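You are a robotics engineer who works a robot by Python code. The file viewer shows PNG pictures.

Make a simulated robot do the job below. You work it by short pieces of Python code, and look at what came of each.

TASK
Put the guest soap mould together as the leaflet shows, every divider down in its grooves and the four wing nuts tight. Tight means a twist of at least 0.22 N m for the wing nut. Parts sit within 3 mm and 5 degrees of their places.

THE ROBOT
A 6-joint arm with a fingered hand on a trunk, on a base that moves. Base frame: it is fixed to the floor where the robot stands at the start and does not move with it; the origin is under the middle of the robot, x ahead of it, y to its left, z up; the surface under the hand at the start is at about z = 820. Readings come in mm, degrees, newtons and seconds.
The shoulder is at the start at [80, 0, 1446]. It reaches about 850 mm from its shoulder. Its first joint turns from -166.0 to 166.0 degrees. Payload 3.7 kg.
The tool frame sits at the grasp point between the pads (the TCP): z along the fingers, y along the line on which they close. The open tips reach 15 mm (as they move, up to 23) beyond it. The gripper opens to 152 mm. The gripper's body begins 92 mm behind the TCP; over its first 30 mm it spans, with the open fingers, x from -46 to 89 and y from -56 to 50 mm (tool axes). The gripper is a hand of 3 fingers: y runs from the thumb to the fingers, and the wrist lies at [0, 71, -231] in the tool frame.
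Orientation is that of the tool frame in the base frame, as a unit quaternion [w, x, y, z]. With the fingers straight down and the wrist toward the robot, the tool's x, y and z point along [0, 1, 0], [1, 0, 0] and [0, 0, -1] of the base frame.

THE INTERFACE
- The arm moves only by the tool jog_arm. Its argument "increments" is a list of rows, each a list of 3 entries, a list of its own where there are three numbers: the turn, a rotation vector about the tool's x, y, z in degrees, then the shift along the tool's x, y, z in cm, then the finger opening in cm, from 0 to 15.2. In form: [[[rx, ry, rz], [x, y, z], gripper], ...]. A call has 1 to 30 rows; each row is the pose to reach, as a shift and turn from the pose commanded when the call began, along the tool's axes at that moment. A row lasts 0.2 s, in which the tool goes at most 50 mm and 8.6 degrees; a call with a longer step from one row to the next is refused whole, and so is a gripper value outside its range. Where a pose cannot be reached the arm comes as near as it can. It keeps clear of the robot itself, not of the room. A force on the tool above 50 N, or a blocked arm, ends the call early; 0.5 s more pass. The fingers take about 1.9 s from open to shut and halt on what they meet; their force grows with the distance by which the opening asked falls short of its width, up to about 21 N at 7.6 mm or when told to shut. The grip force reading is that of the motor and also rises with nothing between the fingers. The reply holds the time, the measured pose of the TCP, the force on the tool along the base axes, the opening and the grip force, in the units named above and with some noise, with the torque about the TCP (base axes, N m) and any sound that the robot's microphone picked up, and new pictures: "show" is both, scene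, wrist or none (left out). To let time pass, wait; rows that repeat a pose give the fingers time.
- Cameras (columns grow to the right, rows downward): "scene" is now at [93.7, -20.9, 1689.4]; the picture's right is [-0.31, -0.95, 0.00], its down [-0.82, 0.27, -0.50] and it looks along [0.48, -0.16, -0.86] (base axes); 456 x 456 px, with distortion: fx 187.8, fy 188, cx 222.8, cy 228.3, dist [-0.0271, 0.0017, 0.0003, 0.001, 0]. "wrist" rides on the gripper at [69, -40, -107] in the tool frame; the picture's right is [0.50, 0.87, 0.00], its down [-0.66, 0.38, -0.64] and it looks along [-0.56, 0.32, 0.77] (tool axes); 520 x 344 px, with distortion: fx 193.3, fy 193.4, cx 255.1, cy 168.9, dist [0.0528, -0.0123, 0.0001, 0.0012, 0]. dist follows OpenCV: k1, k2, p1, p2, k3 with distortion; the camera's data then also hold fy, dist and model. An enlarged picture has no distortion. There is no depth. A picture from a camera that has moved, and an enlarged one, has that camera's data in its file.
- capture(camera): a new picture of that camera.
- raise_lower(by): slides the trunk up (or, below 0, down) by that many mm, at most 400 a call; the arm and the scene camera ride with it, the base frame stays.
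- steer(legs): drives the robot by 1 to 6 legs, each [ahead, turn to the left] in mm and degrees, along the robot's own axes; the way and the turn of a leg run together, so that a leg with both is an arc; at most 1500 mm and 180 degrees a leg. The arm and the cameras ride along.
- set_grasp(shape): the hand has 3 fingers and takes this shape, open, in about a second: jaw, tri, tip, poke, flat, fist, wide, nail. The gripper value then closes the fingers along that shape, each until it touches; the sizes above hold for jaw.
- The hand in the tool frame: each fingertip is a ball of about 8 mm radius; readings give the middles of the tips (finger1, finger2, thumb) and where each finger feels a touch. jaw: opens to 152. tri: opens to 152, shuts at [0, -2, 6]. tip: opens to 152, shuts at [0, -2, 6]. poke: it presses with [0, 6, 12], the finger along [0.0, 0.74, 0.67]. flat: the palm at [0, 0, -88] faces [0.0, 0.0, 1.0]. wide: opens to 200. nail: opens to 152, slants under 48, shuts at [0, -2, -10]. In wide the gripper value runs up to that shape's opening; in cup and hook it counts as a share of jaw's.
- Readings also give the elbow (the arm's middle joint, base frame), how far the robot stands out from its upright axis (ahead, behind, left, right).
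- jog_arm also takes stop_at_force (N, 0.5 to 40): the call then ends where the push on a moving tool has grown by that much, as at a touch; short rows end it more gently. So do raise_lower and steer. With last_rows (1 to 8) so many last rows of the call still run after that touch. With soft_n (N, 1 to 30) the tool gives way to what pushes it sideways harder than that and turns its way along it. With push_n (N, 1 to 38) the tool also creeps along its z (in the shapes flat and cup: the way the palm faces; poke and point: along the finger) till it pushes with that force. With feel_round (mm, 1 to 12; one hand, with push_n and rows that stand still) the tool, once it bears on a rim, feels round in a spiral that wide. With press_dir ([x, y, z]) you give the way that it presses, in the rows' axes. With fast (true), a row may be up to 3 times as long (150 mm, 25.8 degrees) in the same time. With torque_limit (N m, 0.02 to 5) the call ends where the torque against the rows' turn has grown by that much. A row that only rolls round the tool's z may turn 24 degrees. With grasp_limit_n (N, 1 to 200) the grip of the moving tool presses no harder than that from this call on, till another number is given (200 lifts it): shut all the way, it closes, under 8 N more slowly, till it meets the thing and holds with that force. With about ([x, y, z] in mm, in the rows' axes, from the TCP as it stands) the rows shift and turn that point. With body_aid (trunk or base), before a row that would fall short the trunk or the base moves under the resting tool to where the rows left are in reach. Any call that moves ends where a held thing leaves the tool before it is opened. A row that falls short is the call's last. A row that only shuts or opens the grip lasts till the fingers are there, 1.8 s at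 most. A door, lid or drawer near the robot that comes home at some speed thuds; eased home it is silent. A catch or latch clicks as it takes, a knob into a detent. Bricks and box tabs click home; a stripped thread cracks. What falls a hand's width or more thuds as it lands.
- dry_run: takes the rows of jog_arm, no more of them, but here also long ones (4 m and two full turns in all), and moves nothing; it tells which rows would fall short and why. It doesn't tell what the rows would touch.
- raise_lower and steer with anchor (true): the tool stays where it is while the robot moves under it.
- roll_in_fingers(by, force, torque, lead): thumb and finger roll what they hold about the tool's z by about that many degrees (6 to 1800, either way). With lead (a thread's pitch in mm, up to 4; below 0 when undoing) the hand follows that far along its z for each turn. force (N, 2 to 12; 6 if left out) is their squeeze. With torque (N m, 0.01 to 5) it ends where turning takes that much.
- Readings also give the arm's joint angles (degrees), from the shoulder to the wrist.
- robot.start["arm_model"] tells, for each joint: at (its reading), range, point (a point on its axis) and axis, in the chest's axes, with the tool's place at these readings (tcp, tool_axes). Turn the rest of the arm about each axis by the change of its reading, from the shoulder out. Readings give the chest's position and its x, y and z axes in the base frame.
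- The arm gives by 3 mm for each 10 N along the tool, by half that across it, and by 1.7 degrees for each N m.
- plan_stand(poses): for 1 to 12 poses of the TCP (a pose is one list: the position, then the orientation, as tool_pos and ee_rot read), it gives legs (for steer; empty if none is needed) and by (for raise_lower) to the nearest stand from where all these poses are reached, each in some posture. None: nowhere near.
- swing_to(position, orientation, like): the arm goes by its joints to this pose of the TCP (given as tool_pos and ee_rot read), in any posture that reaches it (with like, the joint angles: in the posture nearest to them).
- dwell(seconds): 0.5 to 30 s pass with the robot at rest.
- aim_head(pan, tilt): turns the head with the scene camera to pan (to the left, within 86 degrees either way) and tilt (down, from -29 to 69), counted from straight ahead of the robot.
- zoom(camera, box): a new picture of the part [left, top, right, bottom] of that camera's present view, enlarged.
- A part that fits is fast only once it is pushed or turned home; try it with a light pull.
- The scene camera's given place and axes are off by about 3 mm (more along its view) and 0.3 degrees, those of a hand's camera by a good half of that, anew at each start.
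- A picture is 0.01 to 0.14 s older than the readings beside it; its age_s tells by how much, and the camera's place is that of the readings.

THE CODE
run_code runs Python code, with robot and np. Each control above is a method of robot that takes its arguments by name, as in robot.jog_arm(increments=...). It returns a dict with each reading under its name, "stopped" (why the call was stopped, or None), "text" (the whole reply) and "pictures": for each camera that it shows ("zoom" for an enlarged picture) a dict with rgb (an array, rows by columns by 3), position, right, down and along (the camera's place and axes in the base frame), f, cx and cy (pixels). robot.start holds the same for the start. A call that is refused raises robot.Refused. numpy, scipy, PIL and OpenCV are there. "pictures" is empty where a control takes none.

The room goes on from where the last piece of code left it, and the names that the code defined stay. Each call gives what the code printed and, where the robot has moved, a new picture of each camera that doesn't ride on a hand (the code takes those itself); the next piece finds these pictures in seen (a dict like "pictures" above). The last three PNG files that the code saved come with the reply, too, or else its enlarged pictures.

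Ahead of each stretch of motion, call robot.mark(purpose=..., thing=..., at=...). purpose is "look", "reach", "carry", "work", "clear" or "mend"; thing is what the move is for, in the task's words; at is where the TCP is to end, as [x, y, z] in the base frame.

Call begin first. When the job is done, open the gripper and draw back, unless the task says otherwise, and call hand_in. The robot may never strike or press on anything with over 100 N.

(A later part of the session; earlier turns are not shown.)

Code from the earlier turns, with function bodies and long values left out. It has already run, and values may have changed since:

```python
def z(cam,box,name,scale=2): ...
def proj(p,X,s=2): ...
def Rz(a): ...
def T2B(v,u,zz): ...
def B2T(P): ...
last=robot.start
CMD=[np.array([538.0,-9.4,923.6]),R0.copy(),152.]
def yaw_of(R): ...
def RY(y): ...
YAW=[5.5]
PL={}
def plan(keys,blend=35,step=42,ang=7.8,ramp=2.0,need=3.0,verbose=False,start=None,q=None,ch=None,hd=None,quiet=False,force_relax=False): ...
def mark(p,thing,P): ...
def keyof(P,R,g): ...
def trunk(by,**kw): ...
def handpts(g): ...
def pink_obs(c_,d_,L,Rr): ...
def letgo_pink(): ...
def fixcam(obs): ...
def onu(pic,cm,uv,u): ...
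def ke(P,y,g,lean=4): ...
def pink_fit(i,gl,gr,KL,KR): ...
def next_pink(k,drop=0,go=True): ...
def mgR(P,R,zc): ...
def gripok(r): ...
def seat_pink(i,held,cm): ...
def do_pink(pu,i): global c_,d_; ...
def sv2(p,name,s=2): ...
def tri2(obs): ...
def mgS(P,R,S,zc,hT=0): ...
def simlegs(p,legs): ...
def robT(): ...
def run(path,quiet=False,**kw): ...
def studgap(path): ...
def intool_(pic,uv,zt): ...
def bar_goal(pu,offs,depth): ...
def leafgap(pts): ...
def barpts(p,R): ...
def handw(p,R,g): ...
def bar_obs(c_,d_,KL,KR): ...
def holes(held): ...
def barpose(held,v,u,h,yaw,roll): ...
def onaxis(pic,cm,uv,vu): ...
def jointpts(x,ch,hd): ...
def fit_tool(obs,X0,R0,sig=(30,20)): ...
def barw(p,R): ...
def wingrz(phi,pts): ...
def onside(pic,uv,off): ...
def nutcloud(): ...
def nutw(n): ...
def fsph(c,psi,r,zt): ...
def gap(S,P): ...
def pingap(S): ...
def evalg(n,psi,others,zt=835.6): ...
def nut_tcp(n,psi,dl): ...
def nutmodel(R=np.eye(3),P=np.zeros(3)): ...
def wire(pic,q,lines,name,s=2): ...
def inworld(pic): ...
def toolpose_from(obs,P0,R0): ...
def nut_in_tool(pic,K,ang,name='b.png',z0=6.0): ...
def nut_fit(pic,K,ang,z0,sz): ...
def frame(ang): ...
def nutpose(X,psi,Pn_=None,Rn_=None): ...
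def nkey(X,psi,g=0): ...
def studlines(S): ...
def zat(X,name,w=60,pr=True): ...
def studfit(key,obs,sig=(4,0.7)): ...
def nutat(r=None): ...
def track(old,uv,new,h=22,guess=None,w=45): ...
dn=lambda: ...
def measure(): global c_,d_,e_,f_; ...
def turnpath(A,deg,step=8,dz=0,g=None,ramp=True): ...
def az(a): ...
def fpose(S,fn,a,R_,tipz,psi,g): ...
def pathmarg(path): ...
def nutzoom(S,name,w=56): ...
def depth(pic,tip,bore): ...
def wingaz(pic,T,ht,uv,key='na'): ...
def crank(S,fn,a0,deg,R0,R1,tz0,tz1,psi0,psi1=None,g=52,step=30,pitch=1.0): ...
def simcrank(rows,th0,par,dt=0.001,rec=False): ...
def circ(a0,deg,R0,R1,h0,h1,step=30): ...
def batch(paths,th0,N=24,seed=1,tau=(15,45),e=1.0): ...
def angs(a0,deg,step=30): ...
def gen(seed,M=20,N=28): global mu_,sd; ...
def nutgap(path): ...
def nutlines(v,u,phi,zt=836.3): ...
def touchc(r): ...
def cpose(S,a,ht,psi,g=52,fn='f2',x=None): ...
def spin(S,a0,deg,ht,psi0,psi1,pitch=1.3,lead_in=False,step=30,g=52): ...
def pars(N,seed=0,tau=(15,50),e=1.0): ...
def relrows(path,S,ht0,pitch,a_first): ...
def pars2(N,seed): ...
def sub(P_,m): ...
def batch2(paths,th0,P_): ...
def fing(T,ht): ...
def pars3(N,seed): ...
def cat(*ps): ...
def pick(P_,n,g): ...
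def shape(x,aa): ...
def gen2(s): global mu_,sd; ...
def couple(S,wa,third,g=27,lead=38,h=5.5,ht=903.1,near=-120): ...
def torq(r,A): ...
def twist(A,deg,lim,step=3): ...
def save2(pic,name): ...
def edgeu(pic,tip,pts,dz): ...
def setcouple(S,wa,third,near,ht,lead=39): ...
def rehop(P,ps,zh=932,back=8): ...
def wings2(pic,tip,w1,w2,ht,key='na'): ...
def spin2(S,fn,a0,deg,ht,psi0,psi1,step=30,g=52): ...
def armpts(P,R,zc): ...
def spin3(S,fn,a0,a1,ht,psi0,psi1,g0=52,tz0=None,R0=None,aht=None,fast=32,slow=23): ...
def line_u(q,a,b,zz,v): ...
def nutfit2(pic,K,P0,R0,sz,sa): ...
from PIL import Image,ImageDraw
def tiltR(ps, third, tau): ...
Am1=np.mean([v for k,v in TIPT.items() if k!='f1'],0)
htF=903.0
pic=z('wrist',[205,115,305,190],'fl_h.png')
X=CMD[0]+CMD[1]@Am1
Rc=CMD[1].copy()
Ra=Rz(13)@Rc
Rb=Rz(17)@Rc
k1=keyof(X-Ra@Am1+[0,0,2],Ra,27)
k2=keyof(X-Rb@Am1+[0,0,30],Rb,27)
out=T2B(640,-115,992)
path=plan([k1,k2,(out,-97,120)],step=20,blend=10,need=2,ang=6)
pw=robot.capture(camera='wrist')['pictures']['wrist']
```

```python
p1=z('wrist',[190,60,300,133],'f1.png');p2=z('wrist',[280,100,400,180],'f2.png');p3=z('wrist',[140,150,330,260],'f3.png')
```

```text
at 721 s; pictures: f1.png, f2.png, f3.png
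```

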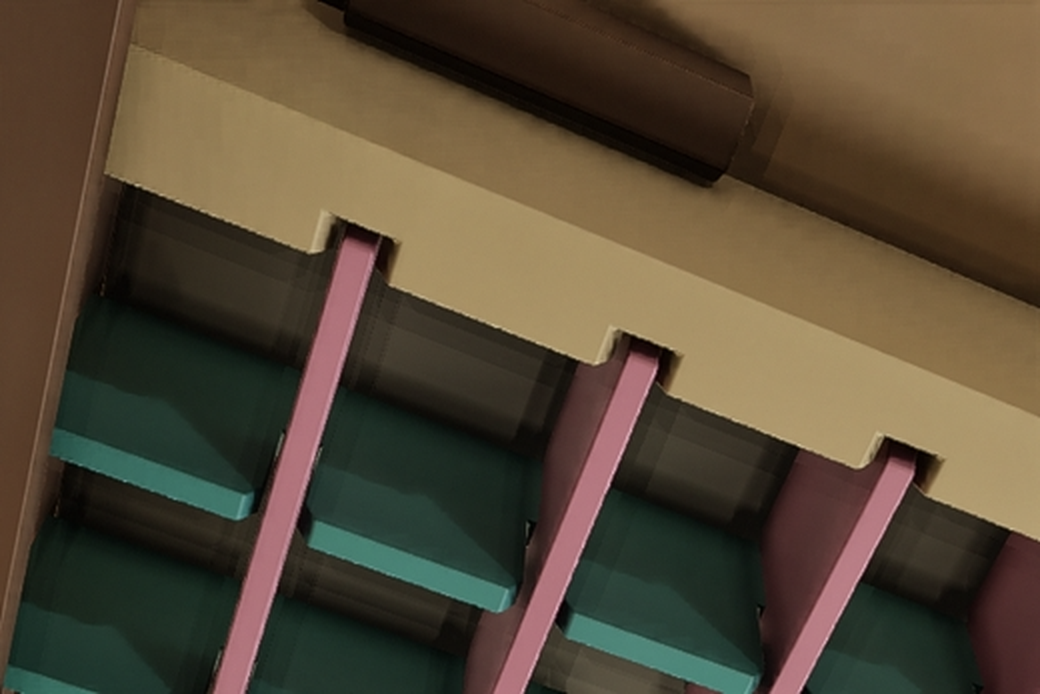

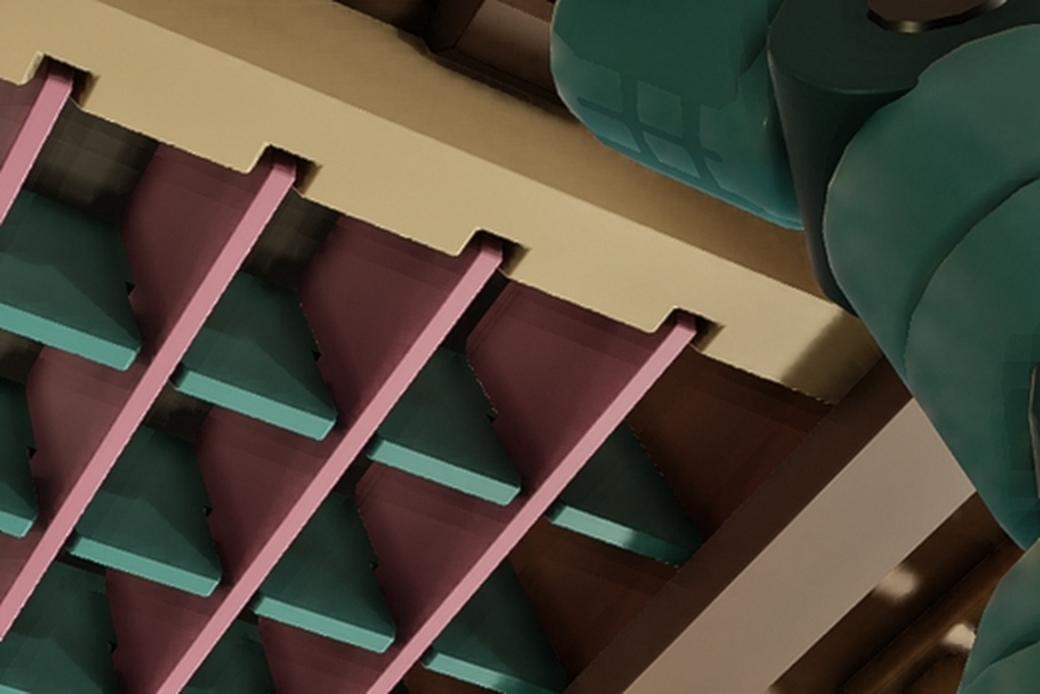

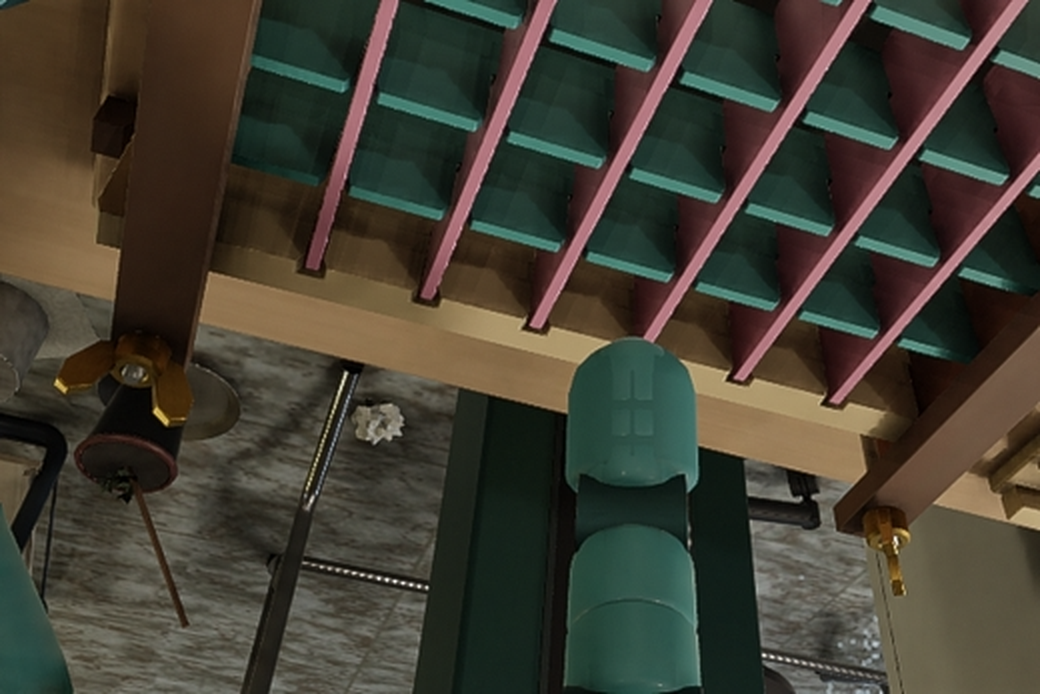

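```python
mark('clear','soap mould',CMD[0]+[0,0,220])
r=trunk(220)
pw=robot.capture(camera='wrist')['pictures']['wrist']
Image.fromarray(pw['rgb']).resize((1560,1032),Image.LANCZOS).save('final_w.png')
q=inworld(pw);uv=proj(q,np.array([[555,-170,880.]]),1)[0];print(uv)
l=int(np.clip(uv[0]-130,0,260));t=int(np.clip(uv[1]-86,0,172))
p1=z('wrist',[l,t,l+260,t+172],'f1.png')
p2=z('scene',[0,140,280,340],'f2.png')
```

```text
t 724.6 stopped None | T [ 638.5 -115.5 1211. ] yaw -97.5 F(T) [ 0.1 -1.1  0. ] Tq [0.01, 0.0, -0.04] gap 117.7 gf 0.1 tips [[58.8, 33.9, 6.4], [-58.8, 33.6, 6.1], [0.3, -68.4, 6.4]]
chest 1227.7 -> 1446.5
[262.7 106.1]
at 725 s; pictures: scene, final_w.png, f1.png, f2.png
```

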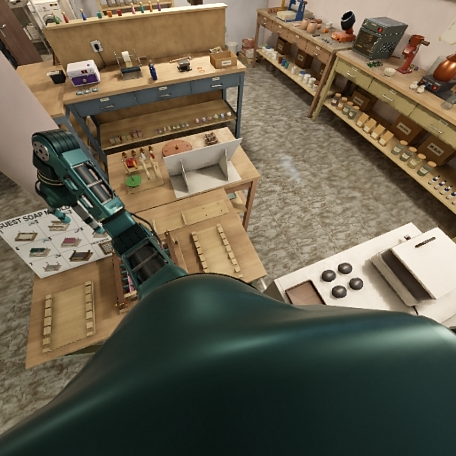

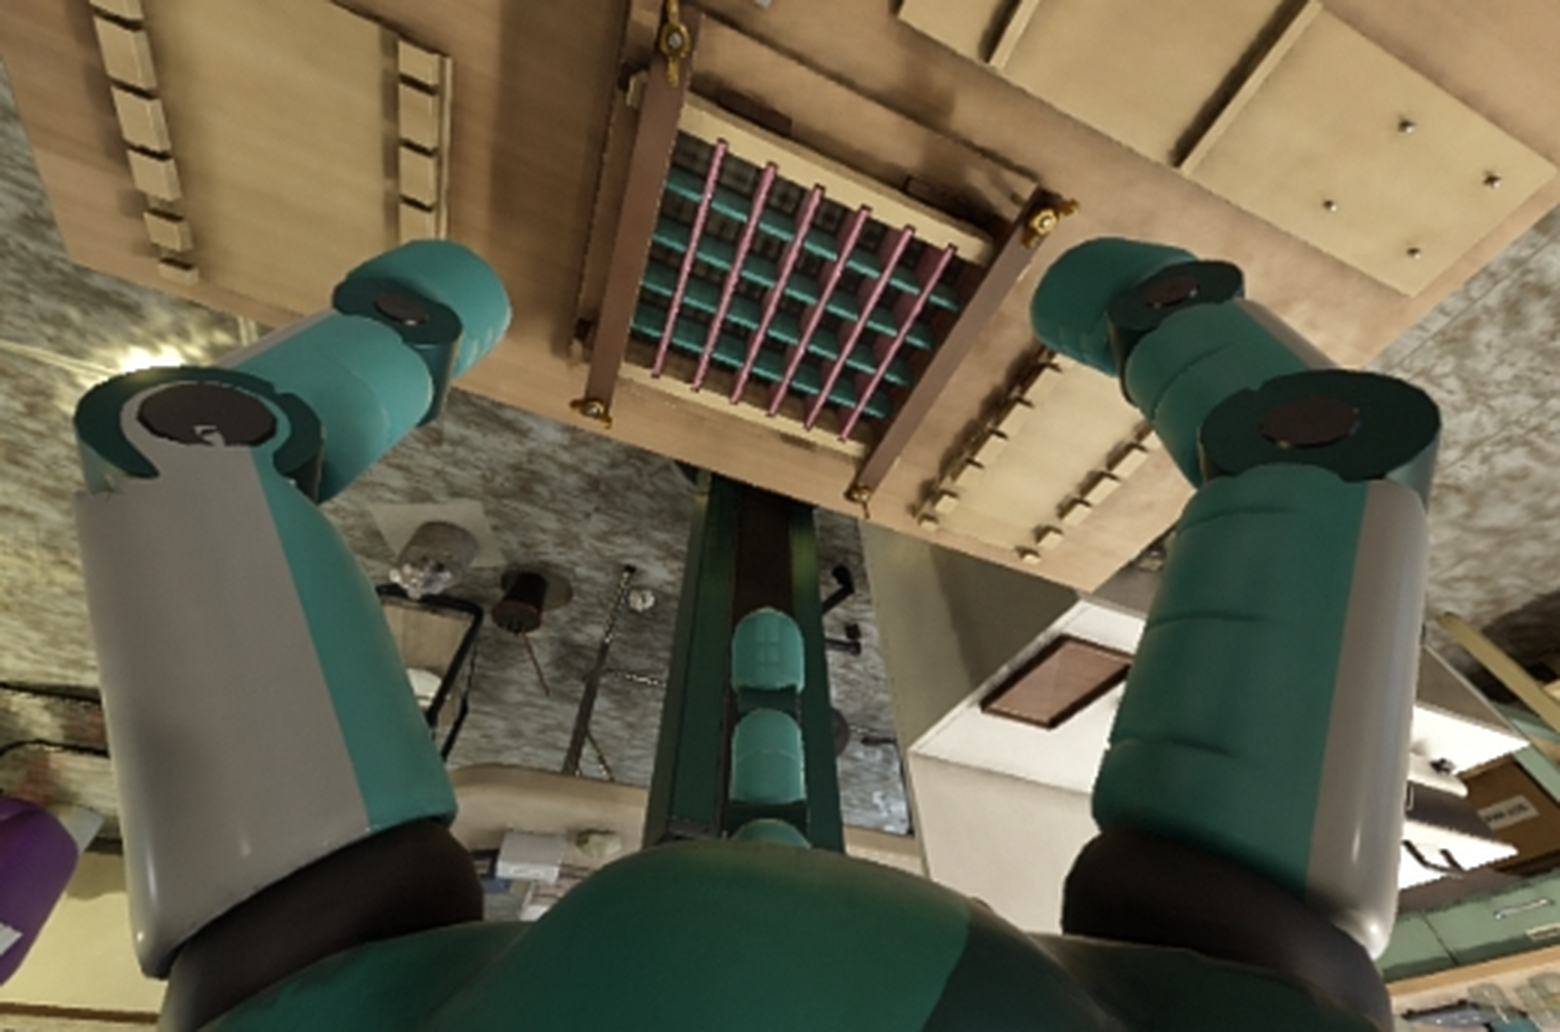

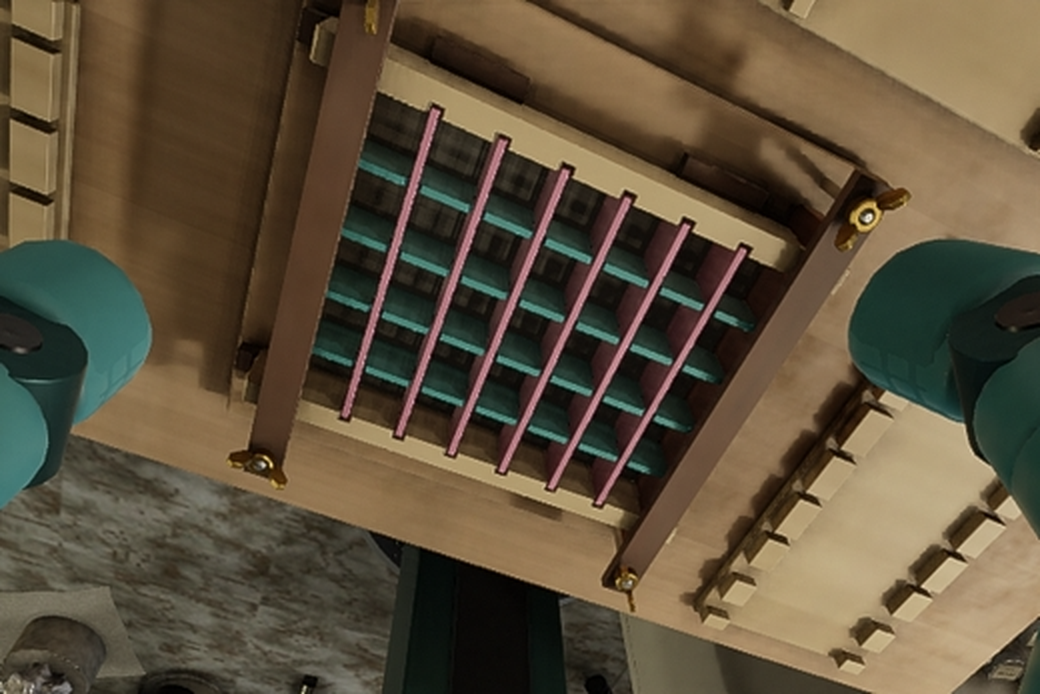

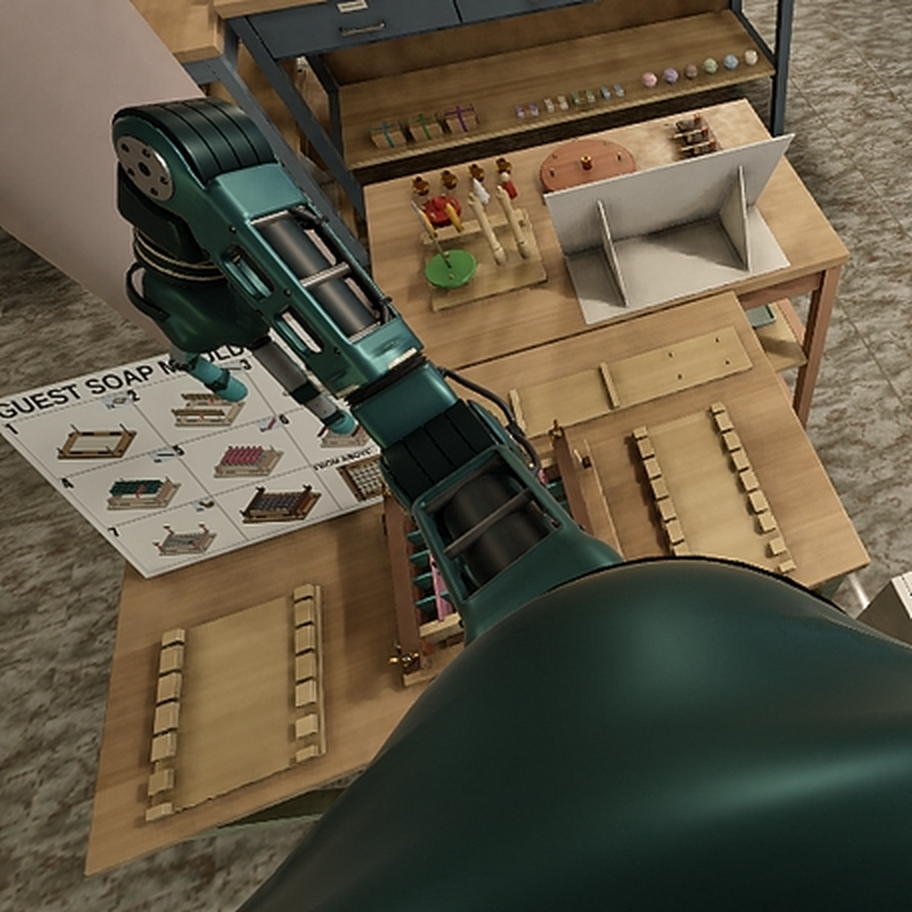

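Request:
hand_in()

```text
Handed in.
```

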